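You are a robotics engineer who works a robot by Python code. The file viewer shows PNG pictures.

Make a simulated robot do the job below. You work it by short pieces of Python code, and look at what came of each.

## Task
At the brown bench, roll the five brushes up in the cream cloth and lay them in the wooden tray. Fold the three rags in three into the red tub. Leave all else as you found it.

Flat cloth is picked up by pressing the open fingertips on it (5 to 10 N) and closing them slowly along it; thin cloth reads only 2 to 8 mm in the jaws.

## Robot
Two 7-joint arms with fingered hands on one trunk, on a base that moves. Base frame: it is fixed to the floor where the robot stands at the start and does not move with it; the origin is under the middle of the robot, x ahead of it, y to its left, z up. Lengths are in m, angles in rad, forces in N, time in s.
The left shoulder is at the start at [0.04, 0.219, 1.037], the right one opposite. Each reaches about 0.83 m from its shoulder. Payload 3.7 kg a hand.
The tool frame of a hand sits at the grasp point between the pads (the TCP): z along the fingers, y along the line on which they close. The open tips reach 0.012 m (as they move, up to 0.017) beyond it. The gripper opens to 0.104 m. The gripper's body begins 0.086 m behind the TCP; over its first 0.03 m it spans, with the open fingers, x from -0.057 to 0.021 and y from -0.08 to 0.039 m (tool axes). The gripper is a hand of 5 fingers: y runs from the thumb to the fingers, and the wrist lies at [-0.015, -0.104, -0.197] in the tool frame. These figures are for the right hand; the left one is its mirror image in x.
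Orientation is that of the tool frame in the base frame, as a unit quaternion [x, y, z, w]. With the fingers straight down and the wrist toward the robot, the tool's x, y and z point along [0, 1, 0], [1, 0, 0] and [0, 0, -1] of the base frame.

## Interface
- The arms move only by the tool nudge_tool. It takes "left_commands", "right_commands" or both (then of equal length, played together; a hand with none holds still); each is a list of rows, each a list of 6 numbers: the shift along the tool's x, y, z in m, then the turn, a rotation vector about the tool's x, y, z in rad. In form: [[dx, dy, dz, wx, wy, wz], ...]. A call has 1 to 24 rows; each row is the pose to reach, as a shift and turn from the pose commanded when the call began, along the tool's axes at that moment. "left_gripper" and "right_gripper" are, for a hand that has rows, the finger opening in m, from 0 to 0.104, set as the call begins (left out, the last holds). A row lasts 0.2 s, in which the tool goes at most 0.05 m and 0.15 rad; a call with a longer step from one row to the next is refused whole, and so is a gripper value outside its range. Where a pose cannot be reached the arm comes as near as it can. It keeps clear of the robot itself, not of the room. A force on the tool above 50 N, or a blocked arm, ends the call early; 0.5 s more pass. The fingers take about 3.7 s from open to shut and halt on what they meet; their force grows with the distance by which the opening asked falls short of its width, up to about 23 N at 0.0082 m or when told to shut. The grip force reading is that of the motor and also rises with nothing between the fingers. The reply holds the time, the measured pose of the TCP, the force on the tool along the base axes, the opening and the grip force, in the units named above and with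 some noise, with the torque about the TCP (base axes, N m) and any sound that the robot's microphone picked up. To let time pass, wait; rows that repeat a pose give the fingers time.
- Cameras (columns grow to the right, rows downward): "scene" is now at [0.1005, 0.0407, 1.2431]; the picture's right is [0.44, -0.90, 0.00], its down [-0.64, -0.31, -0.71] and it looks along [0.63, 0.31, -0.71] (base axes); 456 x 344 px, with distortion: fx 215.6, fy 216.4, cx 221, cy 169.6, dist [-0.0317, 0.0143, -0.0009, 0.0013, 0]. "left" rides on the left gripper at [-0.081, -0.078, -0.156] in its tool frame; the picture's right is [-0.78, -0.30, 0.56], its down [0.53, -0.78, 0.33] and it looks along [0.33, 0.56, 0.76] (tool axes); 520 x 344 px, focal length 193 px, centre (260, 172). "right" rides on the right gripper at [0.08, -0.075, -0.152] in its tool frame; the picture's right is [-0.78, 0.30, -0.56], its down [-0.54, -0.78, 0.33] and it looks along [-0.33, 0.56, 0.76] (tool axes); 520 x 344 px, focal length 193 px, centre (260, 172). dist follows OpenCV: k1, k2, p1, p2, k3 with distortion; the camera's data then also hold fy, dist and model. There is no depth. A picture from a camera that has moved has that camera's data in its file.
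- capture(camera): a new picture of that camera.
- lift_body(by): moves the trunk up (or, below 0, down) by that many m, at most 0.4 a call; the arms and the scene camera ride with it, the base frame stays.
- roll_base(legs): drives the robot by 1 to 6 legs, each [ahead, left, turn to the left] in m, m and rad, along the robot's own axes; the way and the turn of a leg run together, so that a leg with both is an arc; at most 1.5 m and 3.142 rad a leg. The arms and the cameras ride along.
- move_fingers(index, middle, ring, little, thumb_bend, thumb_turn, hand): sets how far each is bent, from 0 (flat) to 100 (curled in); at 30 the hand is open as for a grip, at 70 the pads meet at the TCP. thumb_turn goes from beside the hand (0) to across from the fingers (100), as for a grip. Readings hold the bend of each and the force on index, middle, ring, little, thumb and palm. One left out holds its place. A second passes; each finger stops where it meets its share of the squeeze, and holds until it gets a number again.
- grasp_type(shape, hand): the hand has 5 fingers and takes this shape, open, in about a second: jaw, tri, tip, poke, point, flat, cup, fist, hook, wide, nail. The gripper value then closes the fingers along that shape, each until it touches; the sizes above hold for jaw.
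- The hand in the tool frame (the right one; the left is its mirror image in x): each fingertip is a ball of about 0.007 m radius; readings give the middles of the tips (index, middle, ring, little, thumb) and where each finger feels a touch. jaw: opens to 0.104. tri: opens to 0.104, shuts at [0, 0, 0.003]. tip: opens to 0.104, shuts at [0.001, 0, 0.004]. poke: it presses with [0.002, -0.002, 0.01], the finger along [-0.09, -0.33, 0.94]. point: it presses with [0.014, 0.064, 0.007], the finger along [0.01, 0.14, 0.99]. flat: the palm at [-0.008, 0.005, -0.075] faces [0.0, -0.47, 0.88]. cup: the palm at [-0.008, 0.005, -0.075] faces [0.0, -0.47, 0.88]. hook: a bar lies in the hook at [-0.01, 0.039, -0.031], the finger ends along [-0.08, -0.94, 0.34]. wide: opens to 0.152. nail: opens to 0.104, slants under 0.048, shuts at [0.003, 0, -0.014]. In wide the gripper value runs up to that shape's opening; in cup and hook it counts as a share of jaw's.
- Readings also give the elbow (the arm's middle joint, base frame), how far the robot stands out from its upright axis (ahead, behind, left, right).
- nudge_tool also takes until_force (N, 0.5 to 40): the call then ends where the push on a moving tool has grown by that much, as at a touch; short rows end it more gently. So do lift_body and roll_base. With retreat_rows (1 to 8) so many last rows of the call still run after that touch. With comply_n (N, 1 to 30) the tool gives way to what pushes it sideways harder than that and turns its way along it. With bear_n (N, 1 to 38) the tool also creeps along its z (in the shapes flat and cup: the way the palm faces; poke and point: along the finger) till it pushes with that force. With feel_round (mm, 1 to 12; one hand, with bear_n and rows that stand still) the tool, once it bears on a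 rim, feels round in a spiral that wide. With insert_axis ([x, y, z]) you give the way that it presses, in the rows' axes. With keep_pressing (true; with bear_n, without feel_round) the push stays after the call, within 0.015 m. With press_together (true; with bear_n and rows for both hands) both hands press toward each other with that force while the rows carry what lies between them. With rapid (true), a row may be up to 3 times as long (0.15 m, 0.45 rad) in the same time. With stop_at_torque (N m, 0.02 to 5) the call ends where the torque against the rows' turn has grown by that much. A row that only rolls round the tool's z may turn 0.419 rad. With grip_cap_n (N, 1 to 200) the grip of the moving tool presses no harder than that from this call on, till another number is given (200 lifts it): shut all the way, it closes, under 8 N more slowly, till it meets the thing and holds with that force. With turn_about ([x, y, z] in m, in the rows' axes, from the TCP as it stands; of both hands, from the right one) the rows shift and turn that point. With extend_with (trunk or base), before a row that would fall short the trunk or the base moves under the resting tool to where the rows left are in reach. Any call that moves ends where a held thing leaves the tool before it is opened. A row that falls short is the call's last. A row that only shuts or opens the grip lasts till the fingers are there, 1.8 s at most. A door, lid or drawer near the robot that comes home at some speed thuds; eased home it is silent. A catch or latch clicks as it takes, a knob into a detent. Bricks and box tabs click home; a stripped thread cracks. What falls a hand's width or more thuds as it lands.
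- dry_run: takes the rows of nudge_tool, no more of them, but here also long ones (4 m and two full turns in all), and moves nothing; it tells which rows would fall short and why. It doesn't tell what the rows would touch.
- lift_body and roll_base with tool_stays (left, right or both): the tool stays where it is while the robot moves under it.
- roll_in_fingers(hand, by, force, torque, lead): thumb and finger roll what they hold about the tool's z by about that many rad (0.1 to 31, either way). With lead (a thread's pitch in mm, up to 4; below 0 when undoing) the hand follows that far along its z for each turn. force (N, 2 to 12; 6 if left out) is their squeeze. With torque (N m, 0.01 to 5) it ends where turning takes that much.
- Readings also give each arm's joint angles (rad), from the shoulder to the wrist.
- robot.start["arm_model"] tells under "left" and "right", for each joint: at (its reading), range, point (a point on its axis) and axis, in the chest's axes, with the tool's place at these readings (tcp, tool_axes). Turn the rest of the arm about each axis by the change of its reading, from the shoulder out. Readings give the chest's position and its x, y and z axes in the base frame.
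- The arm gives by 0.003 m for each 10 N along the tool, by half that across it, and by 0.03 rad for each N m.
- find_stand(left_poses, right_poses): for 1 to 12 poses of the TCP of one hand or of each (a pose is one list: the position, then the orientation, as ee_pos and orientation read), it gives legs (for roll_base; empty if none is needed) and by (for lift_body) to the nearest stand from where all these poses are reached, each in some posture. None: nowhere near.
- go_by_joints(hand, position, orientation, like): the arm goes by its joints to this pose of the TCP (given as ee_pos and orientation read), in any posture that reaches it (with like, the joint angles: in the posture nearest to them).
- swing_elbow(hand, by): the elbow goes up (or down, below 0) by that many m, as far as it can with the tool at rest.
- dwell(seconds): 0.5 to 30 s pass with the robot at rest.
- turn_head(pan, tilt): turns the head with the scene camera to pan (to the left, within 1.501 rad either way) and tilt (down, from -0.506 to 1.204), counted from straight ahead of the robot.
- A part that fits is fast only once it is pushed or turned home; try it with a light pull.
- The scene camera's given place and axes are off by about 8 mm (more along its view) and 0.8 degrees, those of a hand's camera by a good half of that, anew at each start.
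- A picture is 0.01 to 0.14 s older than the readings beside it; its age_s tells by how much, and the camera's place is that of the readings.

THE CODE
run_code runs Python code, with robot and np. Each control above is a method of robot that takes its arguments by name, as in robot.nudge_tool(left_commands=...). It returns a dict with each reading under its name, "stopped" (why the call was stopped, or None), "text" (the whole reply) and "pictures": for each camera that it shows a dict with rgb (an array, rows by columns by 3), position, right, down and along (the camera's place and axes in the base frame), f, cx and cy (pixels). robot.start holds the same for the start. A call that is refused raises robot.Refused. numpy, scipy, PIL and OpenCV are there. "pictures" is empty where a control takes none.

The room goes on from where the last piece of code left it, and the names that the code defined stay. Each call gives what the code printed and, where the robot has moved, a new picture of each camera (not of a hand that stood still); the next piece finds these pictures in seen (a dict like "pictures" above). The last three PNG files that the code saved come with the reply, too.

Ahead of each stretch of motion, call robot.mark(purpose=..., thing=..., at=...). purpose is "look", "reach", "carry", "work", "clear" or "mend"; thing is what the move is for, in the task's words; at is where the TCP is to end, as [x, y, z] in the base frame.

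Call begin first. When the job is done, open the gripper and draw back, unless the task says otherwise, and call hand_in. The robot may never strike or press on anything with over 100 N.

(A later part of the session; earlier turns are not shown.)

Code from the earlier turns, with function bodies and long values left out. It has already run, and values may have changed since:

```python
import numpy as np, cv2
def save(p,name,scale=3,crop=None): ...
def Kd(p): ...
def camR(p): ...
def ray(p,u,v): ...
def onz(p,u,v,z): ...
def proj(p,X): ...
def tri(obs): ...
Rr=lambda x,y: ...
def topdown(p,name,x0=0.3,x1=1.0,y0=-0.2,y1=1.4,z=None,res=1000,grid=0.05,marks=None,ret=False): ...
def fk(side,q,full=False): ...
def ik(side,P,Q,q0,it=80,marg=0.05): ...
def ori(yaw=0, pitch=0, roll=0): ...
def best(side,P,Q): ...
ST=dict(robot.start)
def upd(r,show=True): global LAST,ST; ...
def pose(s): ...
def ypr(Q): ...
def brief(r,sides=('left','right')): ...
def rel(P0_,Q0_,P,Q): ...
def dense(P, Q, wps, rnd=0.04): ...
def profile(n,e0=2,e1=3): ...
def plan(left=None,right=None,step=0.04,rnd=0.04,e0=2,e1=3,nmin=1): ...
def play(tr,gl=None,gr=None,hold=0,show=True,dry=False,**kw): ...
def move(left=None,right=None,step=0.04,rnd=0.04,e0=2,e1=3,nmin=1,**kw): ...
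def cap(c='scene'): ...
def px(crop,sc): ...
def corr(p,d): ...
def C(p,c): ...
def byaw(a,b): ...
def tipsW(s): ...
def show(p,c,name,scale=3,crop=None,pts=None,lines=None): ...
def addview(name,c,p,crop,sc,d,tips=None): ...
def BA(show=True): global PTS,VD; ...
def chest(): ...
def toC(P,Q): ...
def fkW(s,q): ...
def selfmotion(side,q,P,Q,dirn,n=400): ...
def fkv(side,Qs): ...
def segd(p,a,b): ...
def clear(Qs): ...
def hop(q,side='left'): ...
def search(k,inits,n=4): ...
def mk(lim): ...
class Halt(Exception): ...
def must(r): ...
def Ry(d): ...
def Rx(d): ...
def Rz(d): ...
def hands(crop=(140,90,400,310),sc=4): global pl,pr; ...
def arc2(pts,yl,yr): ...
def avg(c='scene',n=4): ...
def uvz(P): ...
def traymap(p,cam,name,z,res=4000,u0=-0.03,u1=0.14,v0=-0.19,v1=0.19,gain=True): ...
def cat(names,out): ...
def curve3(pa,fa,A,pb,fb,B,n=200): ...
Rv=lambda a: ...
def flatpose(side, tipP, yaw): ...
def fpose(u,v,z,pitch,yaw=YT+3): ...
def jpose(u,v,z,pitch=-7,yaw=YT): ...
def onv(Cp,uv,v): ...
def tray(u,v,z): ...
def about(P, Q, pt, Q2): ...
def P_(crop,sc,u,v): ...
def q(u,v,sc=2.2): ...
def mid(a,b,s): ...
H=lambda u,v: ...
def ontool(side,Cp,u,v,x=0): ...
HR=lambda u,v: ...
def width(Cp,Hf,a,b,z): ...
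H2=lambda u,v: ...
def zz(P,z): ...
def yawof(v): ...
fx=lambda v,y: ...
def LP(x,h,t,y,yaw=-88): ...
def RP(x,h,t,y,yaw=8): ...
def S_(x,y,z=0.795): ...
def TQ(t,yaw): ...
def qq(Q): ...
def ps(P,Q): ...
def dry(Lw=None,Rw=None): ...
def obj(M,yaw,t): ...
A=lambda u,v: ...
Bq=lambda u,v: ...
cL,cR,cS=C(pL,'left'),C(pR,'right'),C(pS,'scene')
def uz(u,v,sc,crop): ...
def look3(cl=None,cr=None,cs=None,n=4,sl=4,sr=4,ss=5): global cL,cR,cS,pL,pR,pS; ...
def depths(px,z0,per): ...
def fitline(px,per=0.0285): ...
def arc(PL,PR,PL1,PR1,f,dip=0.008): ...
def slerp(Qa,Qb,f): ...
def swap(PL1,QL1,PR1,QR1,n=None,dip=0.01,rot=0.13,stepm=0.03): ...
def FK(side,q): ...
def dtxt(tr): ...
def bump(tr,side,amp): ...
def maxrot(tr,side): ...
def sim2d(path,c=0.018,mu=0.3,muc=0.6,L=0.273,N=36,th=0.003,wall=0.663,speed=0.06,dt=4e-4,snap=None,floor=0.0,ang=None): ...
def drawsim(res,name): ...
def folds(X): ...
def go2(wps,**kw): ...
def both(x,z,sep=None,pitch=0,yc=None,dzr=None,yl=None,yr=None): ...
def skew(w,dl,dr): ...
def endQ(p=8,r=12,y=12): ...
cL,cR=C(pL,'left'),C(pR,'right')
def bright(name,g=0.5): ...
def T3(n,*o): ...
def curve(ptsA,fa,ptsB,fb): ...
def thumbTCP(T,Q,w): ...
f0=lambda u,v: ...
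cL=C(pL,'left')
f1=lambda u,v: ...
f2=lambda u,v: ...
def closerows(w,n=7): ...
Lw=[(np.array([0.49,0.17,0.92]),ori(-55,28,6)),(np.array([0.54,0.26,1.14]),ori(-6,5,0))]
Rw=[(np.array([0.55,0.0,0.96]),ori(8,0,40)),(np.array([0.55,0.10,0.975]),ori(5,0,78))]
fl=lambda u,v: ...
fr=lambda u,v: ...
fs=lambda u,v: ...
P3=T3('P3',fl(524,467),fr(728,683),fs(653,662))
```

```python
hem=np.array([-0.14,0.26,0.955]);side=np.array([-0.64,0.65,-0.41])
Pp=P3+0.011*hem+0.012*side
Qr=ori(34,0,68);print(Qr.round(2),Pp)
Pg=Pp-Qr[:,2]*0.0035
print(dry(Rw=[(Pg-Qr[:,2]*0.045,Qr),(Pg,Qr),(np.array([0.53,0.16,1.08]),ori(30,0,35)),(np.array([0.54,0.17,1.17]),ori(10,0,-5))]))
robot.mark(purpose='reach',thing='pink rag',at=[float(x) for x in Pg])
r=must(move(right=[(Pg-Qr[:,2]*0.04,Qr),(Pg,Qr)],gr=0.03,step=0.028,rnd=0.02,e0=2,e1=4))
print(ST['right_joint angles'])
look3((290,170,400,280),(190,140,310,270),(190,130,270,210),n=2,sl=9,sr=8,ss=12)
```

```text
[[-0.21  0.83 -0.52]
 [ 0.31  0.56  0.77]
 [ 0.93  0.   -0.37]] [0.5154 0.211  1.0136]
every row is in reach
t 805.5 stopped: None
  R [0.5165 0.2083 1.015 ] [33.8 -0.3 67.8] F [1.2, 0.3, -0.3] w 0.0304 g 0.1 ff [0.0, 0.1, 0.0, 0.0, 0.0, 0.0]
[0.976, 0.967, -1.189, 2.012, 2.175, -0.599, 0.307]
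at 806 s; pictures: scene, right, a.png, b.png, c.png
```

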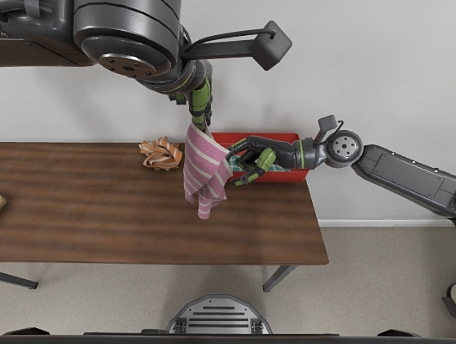

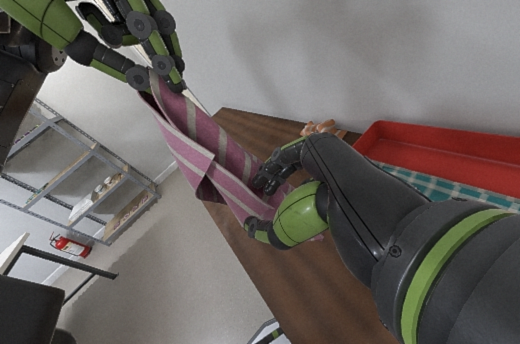

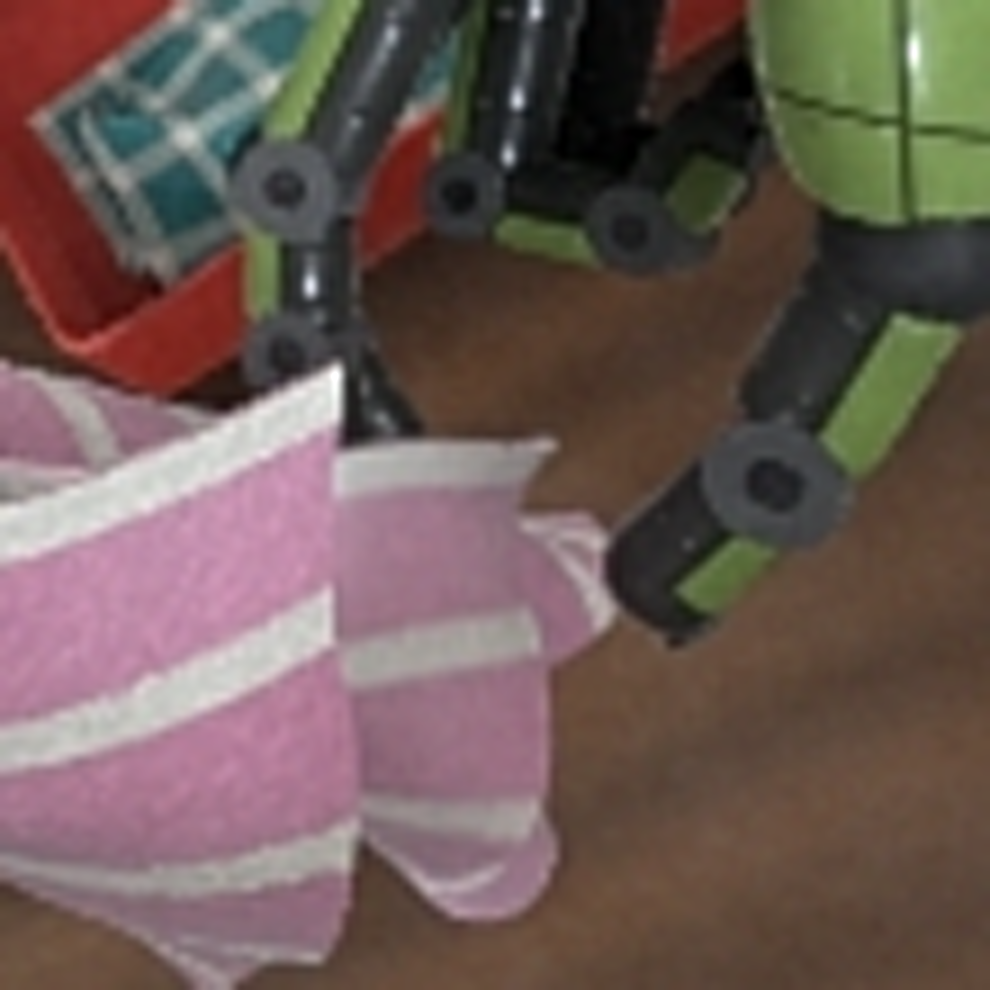

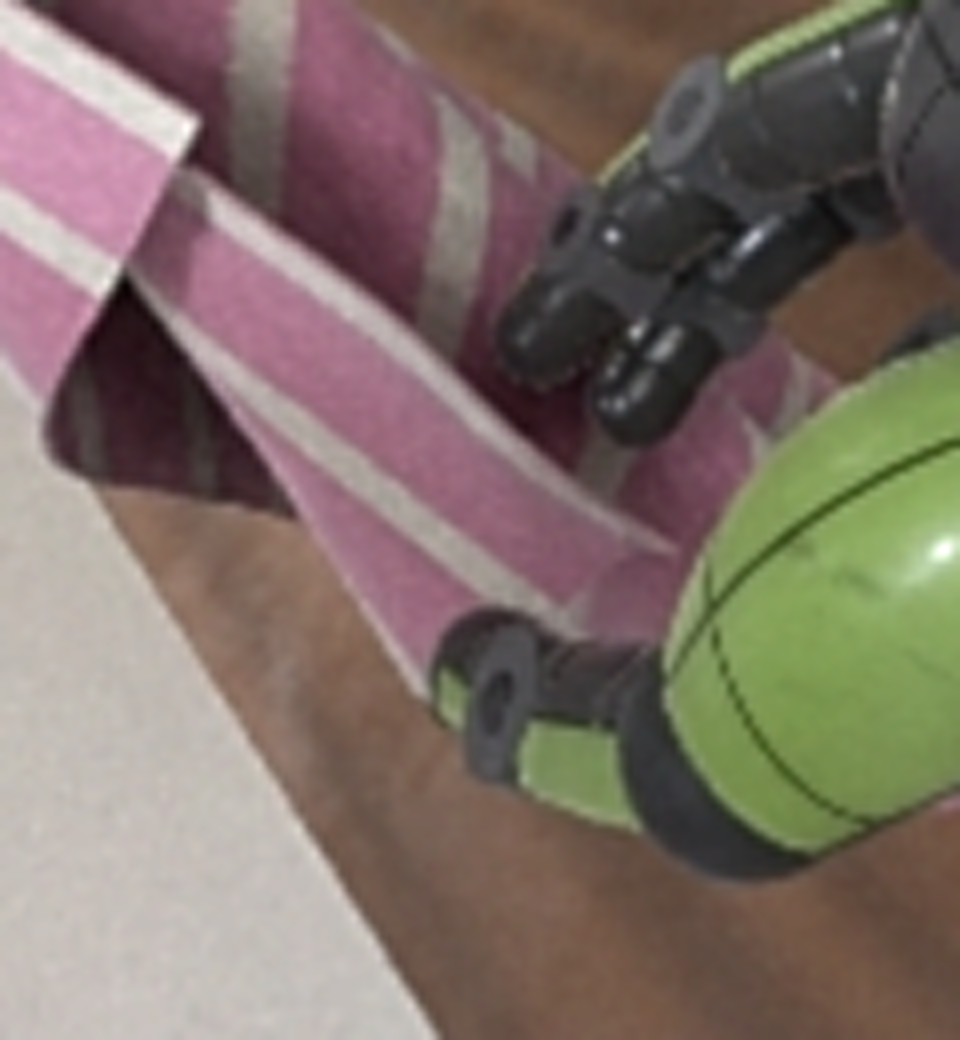

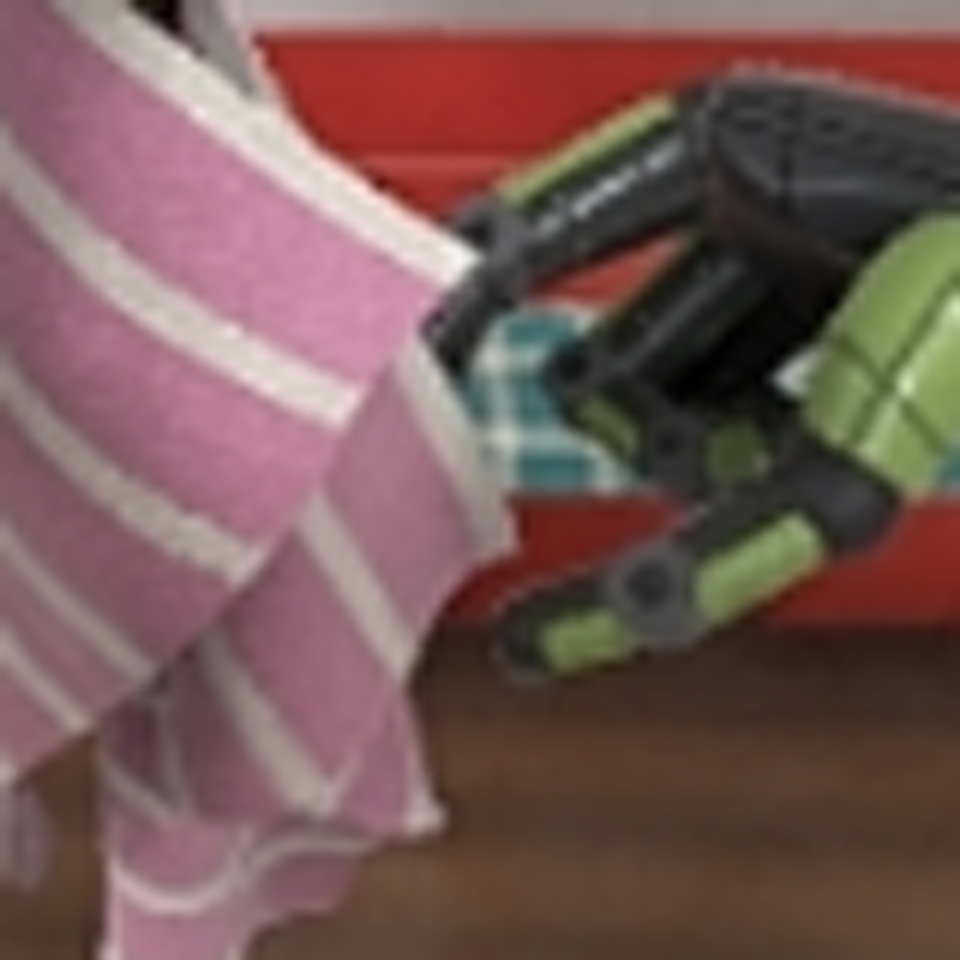

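```python
r=upd(robot.nudge_tool(right_commands=[[0,0,0.002,0,0,0]],right_gripper=0.0,grip_cap_n=12))
look3((290,170,400,280),(190,140,310,270),(190,130,270,210),n=1,sl=9,sr=8,ss=12)
```

```text
t 806.4 stopped: None
  L [0.5392 0.261  1.1401] [-6.2  4.8  0. ] F [0.2, 0.0, 0.5] w 0.0 g 10.0 ff [0.1, 0.1, 0.0, 0.0, 0.1, 0.1]
  R [0.5155 0.2095 1.0138] [33.8 -0.3 67.8] F [1.2, 0.3, -0.1] w 0.0142 g 0.1 ff [0.0, 0.1, 0.0, 0.0, 0.0, 0.0]
at 807 s; pictures: scene, right, a.png, b.png, c.png
```

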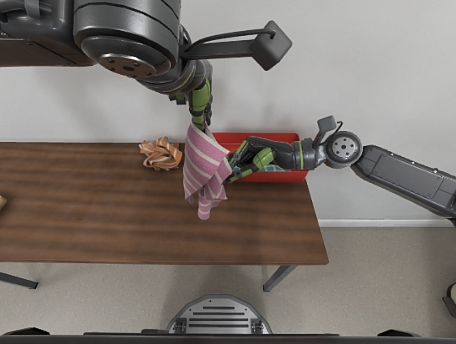

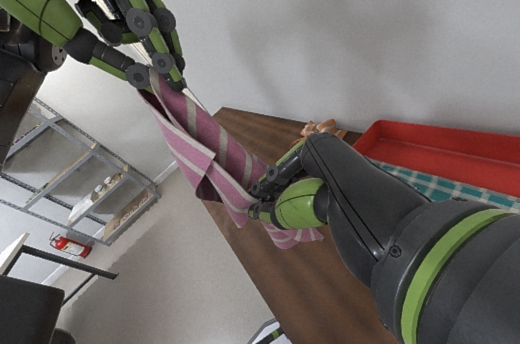

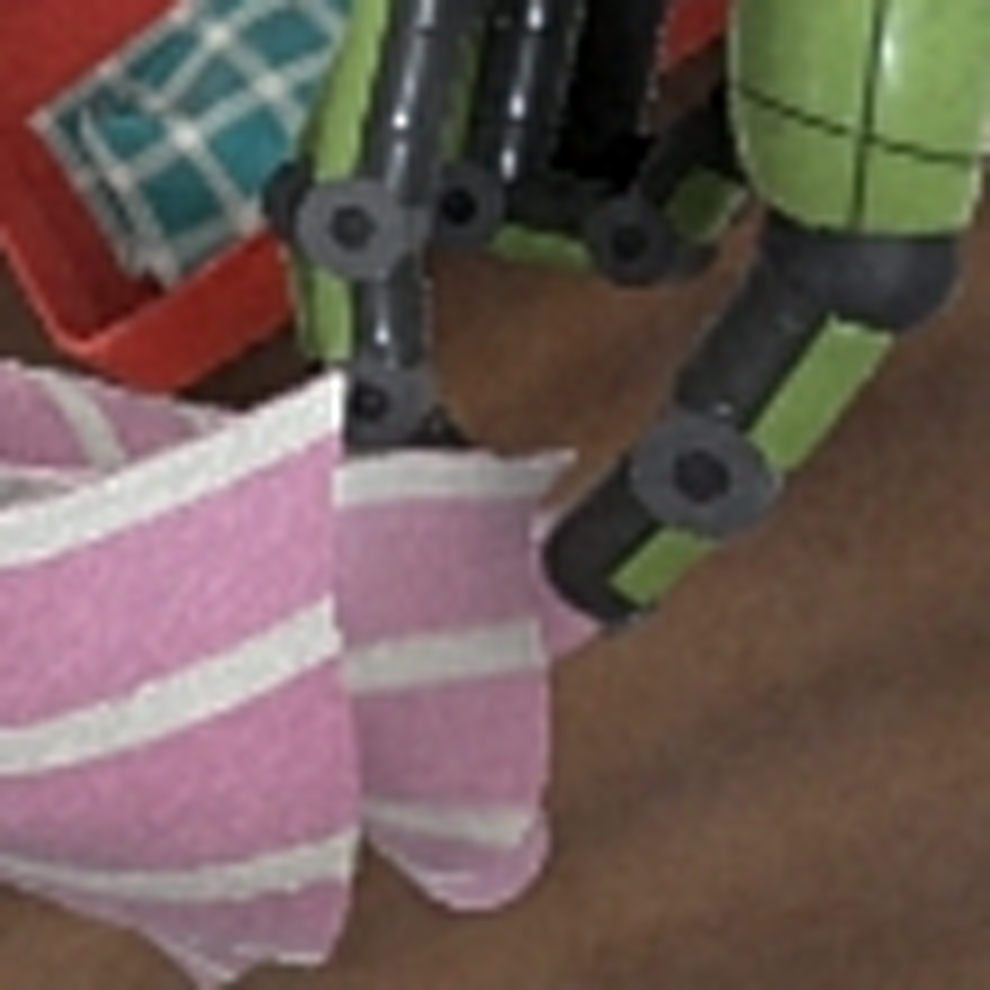

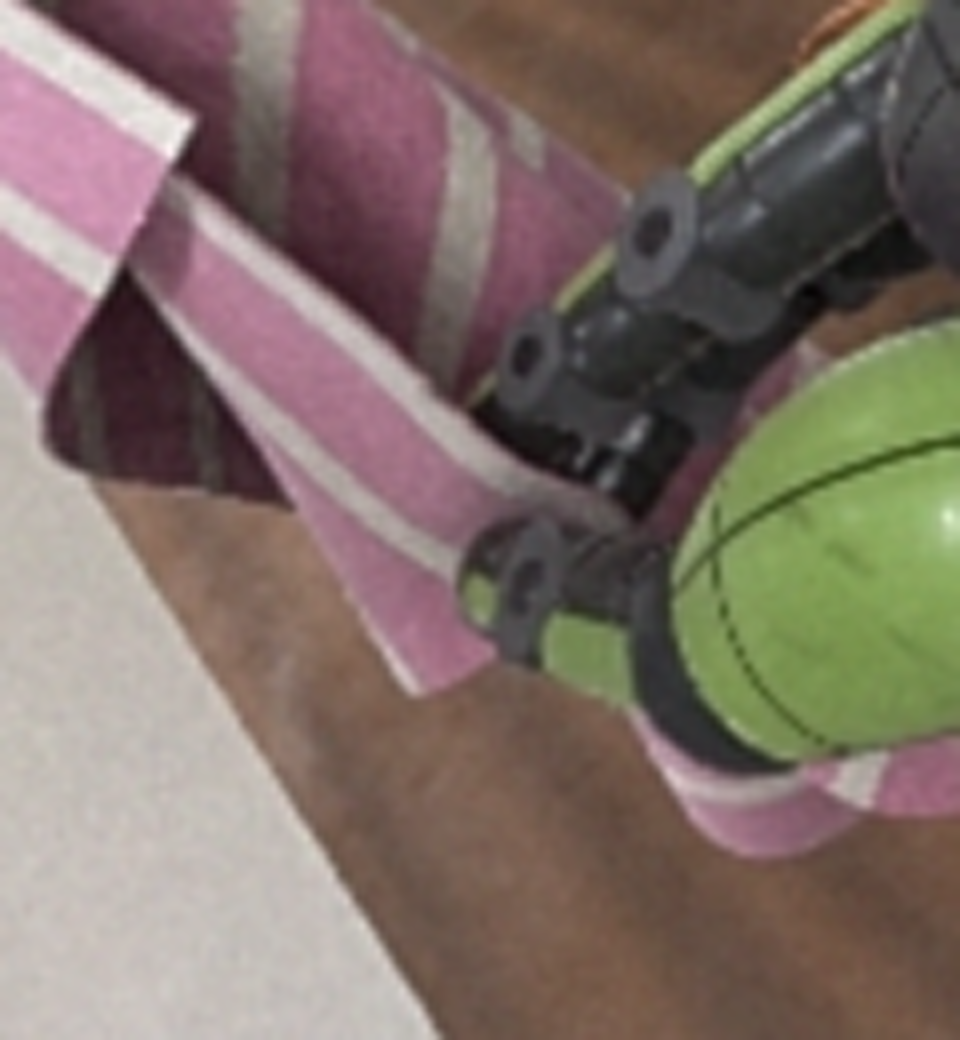

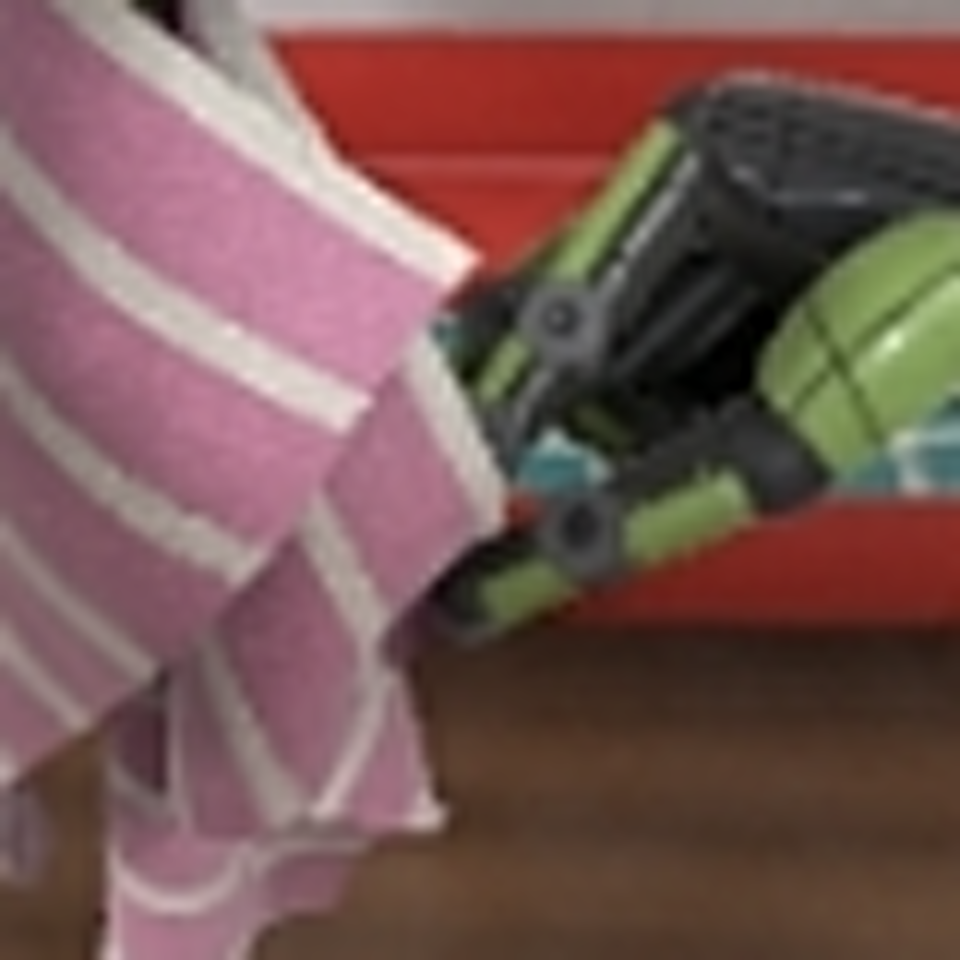

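```python
r=upd(robot.dwell(seconds=0.5))
look3((290,170,400,280),(190,140,310,270),(190,130,270,210),n=2,sl=9,sr=8,ss=12);print(ST['right_touch'])
```

```text
t 808.8 stopped: None
  L [0.5392 0.261  1.1401] [-6.2  4.8  0. ] F [0.1, 0.0, 0.5] w 0.0 g 10.2 ff [0.1, 0.0, 0.1, 0.0, 0.1, 0.0]
  R [0.5155 0.2094 1.0139] [33.8 -0.3 67.8] F [1.5, 0.2, -0.2] w 0.0 g 12.0 ff [0.0, 0.1, 0.0, 0.0, 0.0, 0.1]
[[0.0095, 0.0083, -0.0035], None, None, None, [-0.0012, -0.0096, 0.0024]]
at 809 s; pictures: scene, a.png, b.png, c.png
```

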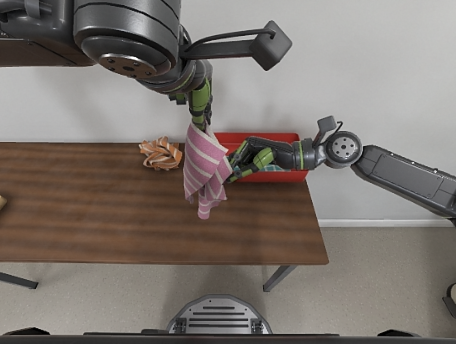

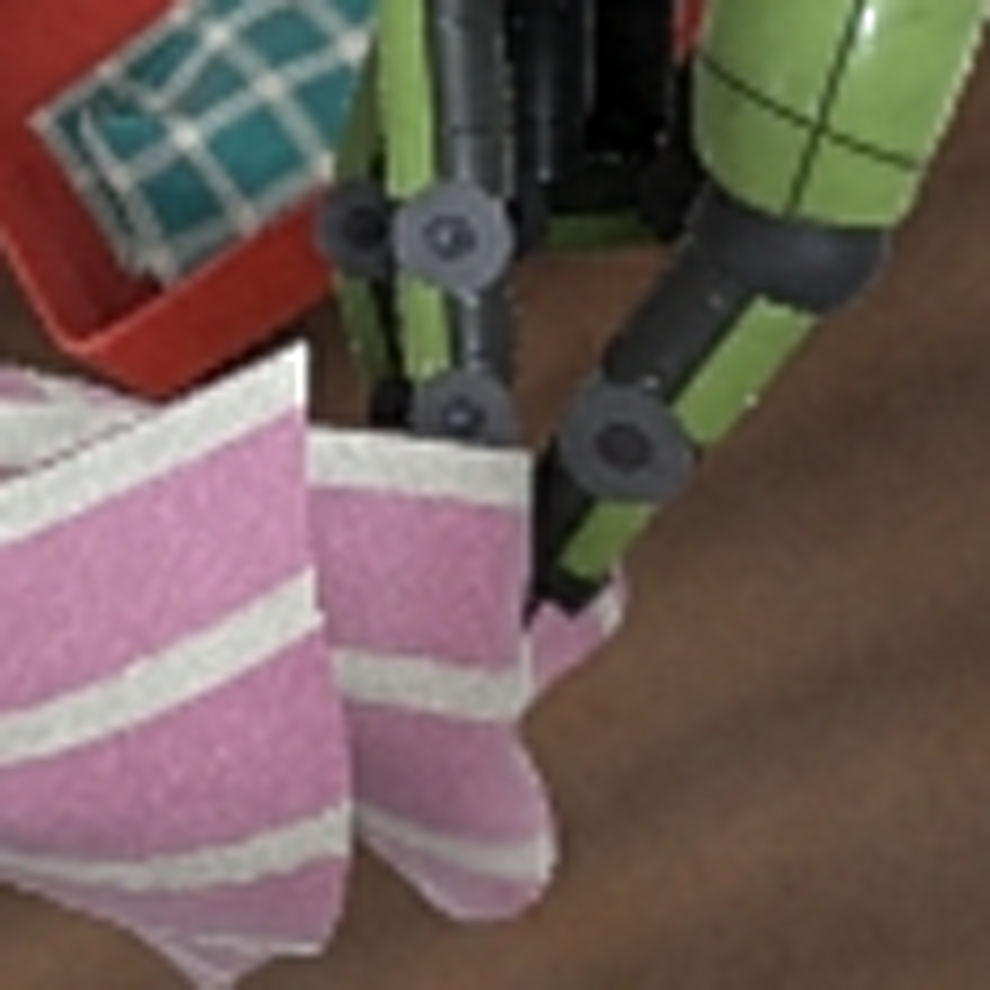

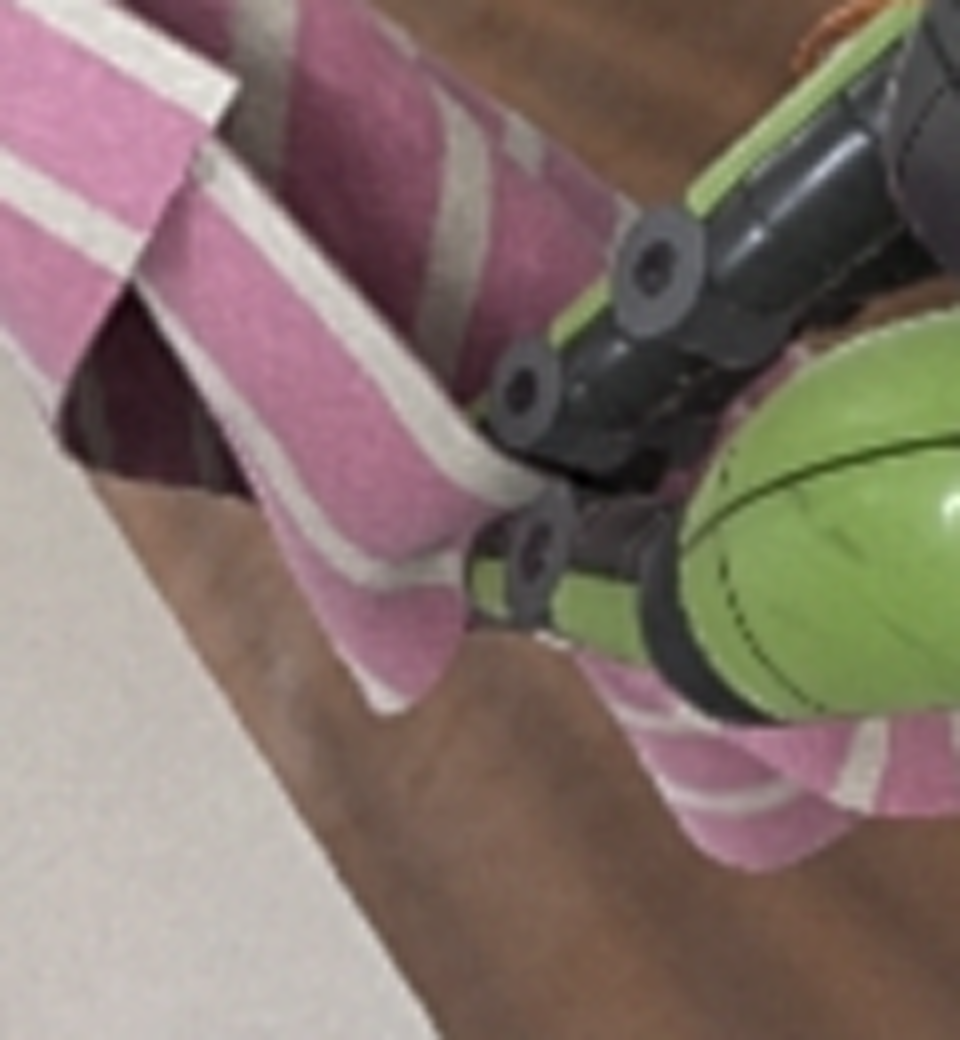

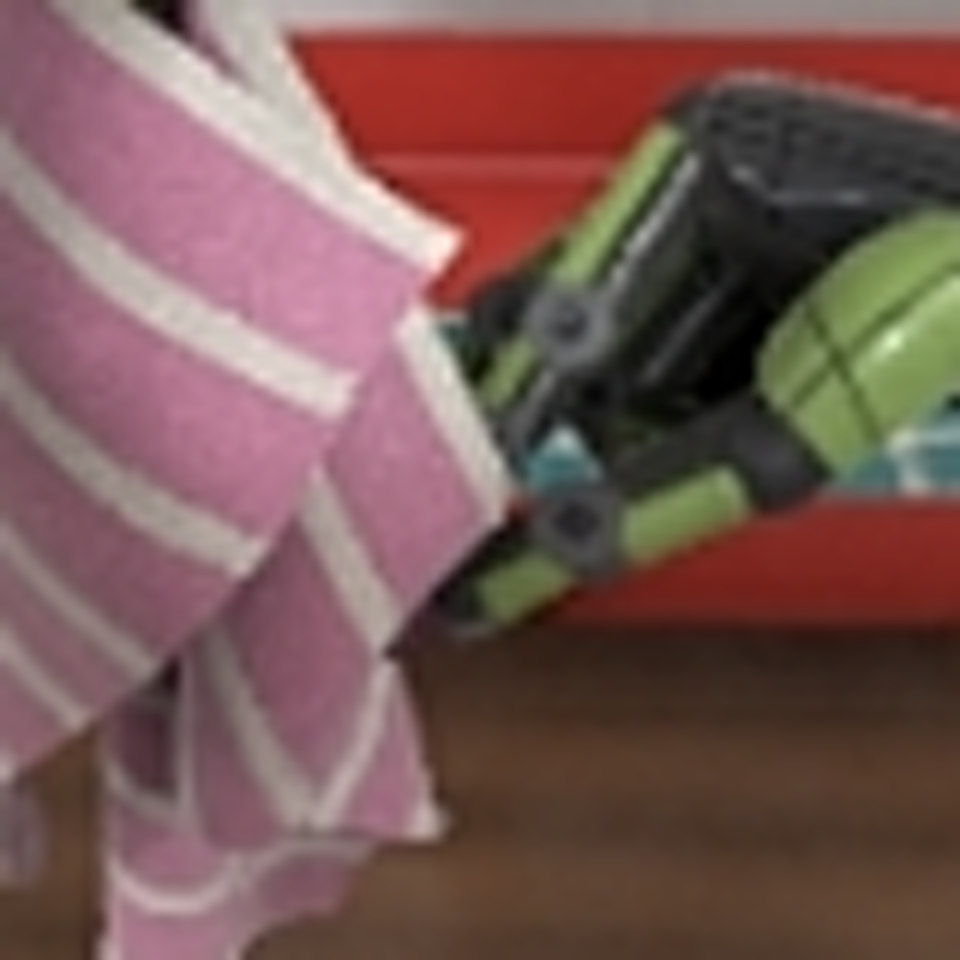

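```python
PL1=np.array([0.54,0.255,1.06]);PR1=np.array([0.54,0.19,1.185])
print(np.linalg.norm(pose('left')[0]-pose('right')[0]),np.linalg.norm(PL1-PR1))
tr=swap(PL1,ori(-5,0,-75),PR1,ori(5,0,-15),dip=0.004);t=dtxt(tr);print(len(tr['left']),t)
assert 'every row is in reach' in t
robot.mark(purpose='work',thing='pink rag',at=[float(x) for x in PR1])
r=must(play(tr))
robot.mark(purpose='reach',thing='pink rag',at=[0.54,0.33,0.945])
r=must(move(left=[(PL1+[0,0.003,0],ori(-5,0,-75))],gl=0.04,nmin=3,show=False))
r=must(move(left=[(np.array([0.54,0.31,1.03]),ori(-5,0,-76)),(np.array([0.54,0.335,0.95]),ori(-5,0,-78))],step=0.03))
print(ST['left_joint angles'],ST['right_joint angles'])
```

```text
0.13838601807986228 0.14089002803605372
15 every row is in reach
t 813.0 stopped: None
  L [0.5401 0.2546 1.0605] [ -5.2   0.5 -75. ] F [-1.3, -0.7, 1.0] w 0.0 g 10.0 ff [0.0, 0.0, 0.0, 0.1, 0.0, 0.0]
  R [0.5405 0.1898 1.1844] [  5.  -0. -15.] F [0.5, -0.3, 0.3] w 0.0 g 12.1 ff [0.0, 0.0, 0.0, 0.0, 0.1, 0.1]
t 816.3 stopped: None
  L [0.5398 0.3346 0.9493] [ -4.4  -0.6 -77.9] F [-1.5, -0.7, 0.9] w 0.04 g 0.0 ff [0.0, 0.0, 0.1, 0.0, 0.0, 0.0]
[0.766, 1.23, -1.389, 2.08, 0.665, 0.209, 1.792] [2.229, 0.351, -1.538, 1.955, 1.571, -1.756, 1.375]
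at 817 s; pictures: scene, right, left
```

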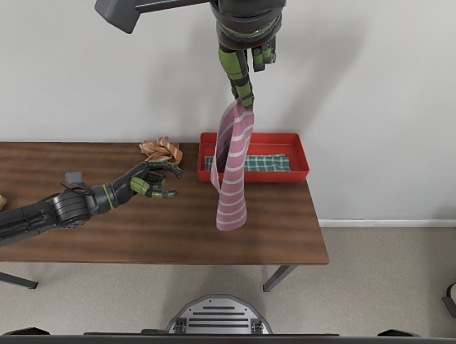

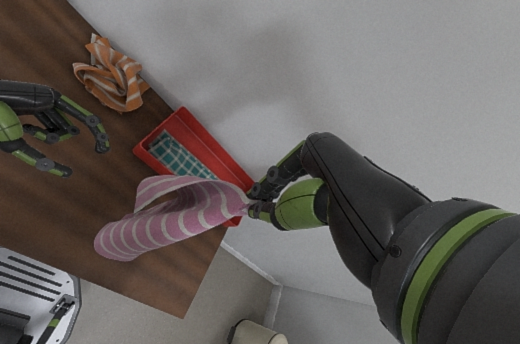

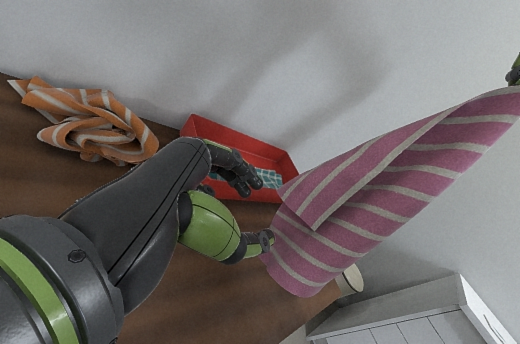

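```python
look3((200,40,520,320),(60,120,310,320),(150,60,300,250),n=1,sl=4,sr=4,ss=6)
```

```text
at 819 s; pictures: a.png, b.png, c.png
```

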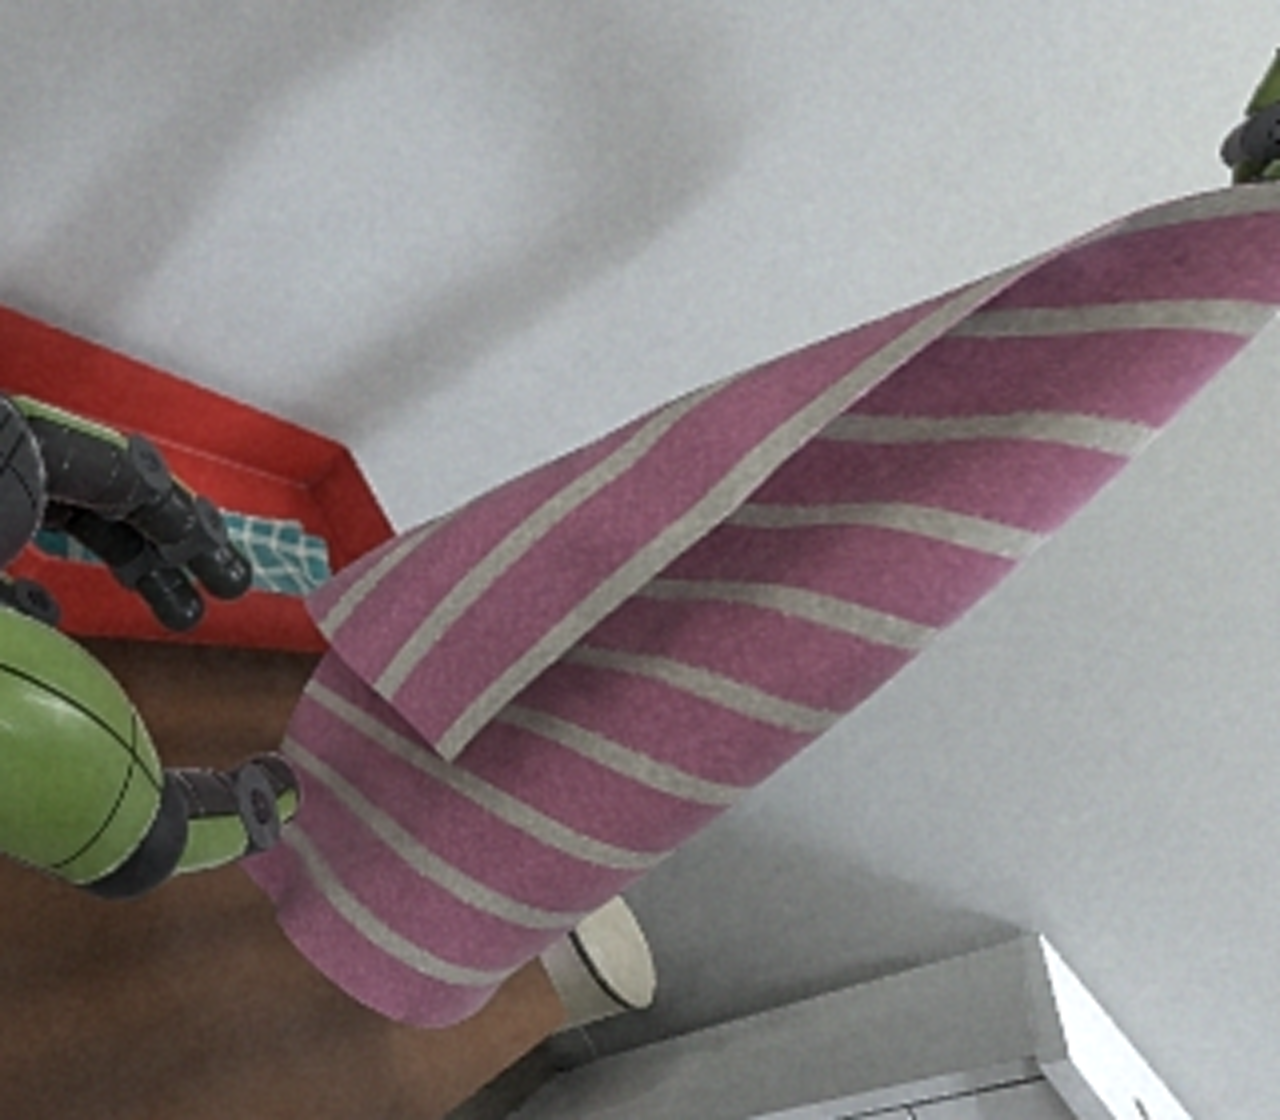

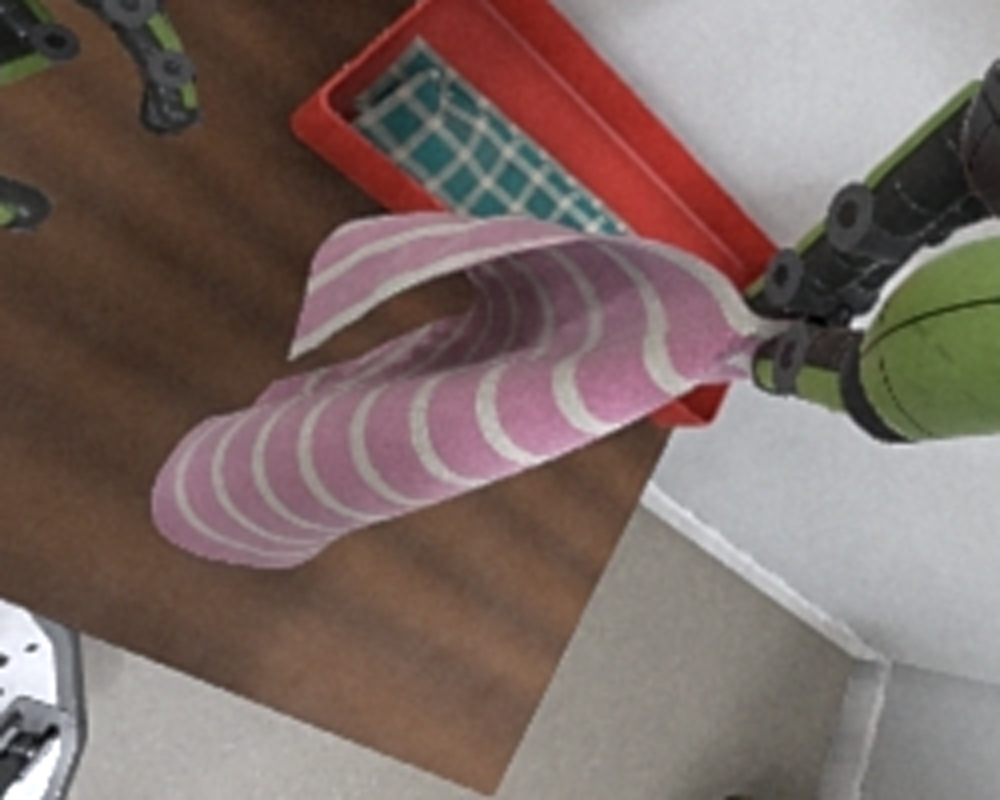

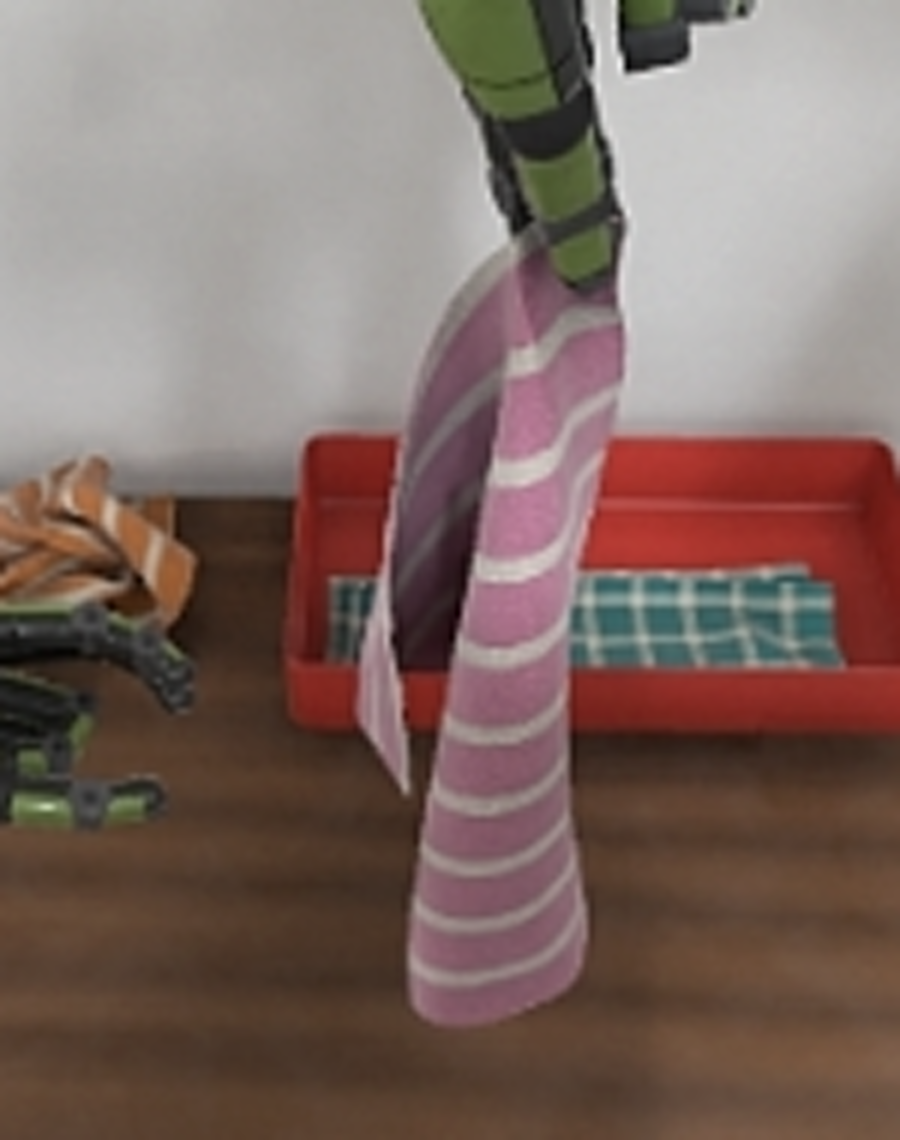

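```python
fl=lambda u,v:(cL,*uz(u,v,4,(200,40)));fr=lambda u,v:(cR,*uz(u,v,4,(60,120)));fs=lambda u,v:(cS,*uz(u,v,6,(150,60)))
P1=T3('P1',fl(449,762),fr(290,360),fs(407,797));S2=T3('s2',fl(385,695),fr(308,287),fs(378,748));S3=T3('s3',fl(327,635),fr(320,255))
curve([(500,712),(560,655),(640,590)],fl,[(290,360),(340,328),(400,290),(460,268),(520,250)],fr)
print('band front',tri([fl(655,865),fs(490,870)]),tri([fl(745,795),fs(495,805)]),tri([fl(510,975),fr(178,490)]))
print(ST["right joints allow a turn about the tool's z of"])
```

```text
P1 [0.5156 0.2358 0.9435] [0.0017, 0.0017, 0.0008]
s2 [0.5421 0.2485 0.94  ] [0.0023, 0.0031, 0.0009]
s3 [0.5639 0.2536 0.9326] [0.0027, 0.0027]
   (500, 712) [0.5189 0.2373 0.9674] 0.0001 0.33
   (560, 655) [0.5237 0.2389 0.9934] 0.0001 0.9
   (640, 590) [0.5269 0.2414 1.0227] 0.0 1.4
band front (array([0.4659, 0.2068, 0.9739]), [0.0012, 0.0012]) (array([0.4728, 0.2062, 1.0066]), [0.0009, 0.0009]) (array([0.4577, 0.2314, 0.9265]), [0.0035, 0.0035])
[1.745, -2.793]
at 819 s; pictures: none, as the robot has not moved
```

```python
Ql=ori(60,0,-84)
Pp=P1+0.013*np.array([0.13,0.06,0.99])+0.012*np.array([0.9,0.42,-0.1]);Pg=Pp-Ql[:,2]*0.0035;print(Pp,Ql.round(2))
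print(dry(Lw=[(Pg-Ql[:,2]*0.05-Ql[:,1]*0.002,Ql),(Pg,Ql),(np.array([0.55,0.30,1.0]),ori(30,0,-60)),(np.array([0.57,0.34,1.08]),ori(10,0,-25)),(np.array([0.60,0.30,1.13]),ori(0))]))
robot.mark(purpose='reach',thing='pink rag',at=[float(x) for x in Pg])
r=must(move(left=[(Pg-Ql[:,2]*0.05-Ql[:,1]*0.003,Ql),(Pg-Ql[:,1]*0.001,Ql)],gl=0.034,step=0.03,rnd=0.025,e0=2,e1=5))
print(ST['left_joint angles'])
look3((210,140,330,270),(90,160,200,260),(180,140,260,220),n=2,sl=8,sr=9,ss=12)
```

```text
[0.5281 0.2416 0.9552] [[-0.09  0.5   0.86]
 [ 0.05  0.87 -0.5 ]
 [-0.99  0.   -0.1 ]]
left hand would fall short: row 3, 4, 5 (row 3: joint 4 at its end (1 is at the shoulder); short by 0.029 m and 0.262 rad; another posture of the arm reaches the last pose; with extend_with the robot looks for a place from which the rows are in reach)
t 825.1 stopped: None
  L [0.5248 0.2425 0.9561] [ 60.2  -0.1 -84.3] F [-0.9, -1.9, 0.9] w 0.034 g 0.0 ff [0.1, 0.1, 0.0, 0.1, 0.0, 0.0]
[0.166, 0.297, -1.288, 2.187, 1.925, 1.543, -0.428]
at 827 s; pictures: scene, left, a.png, b.png, c.png
```

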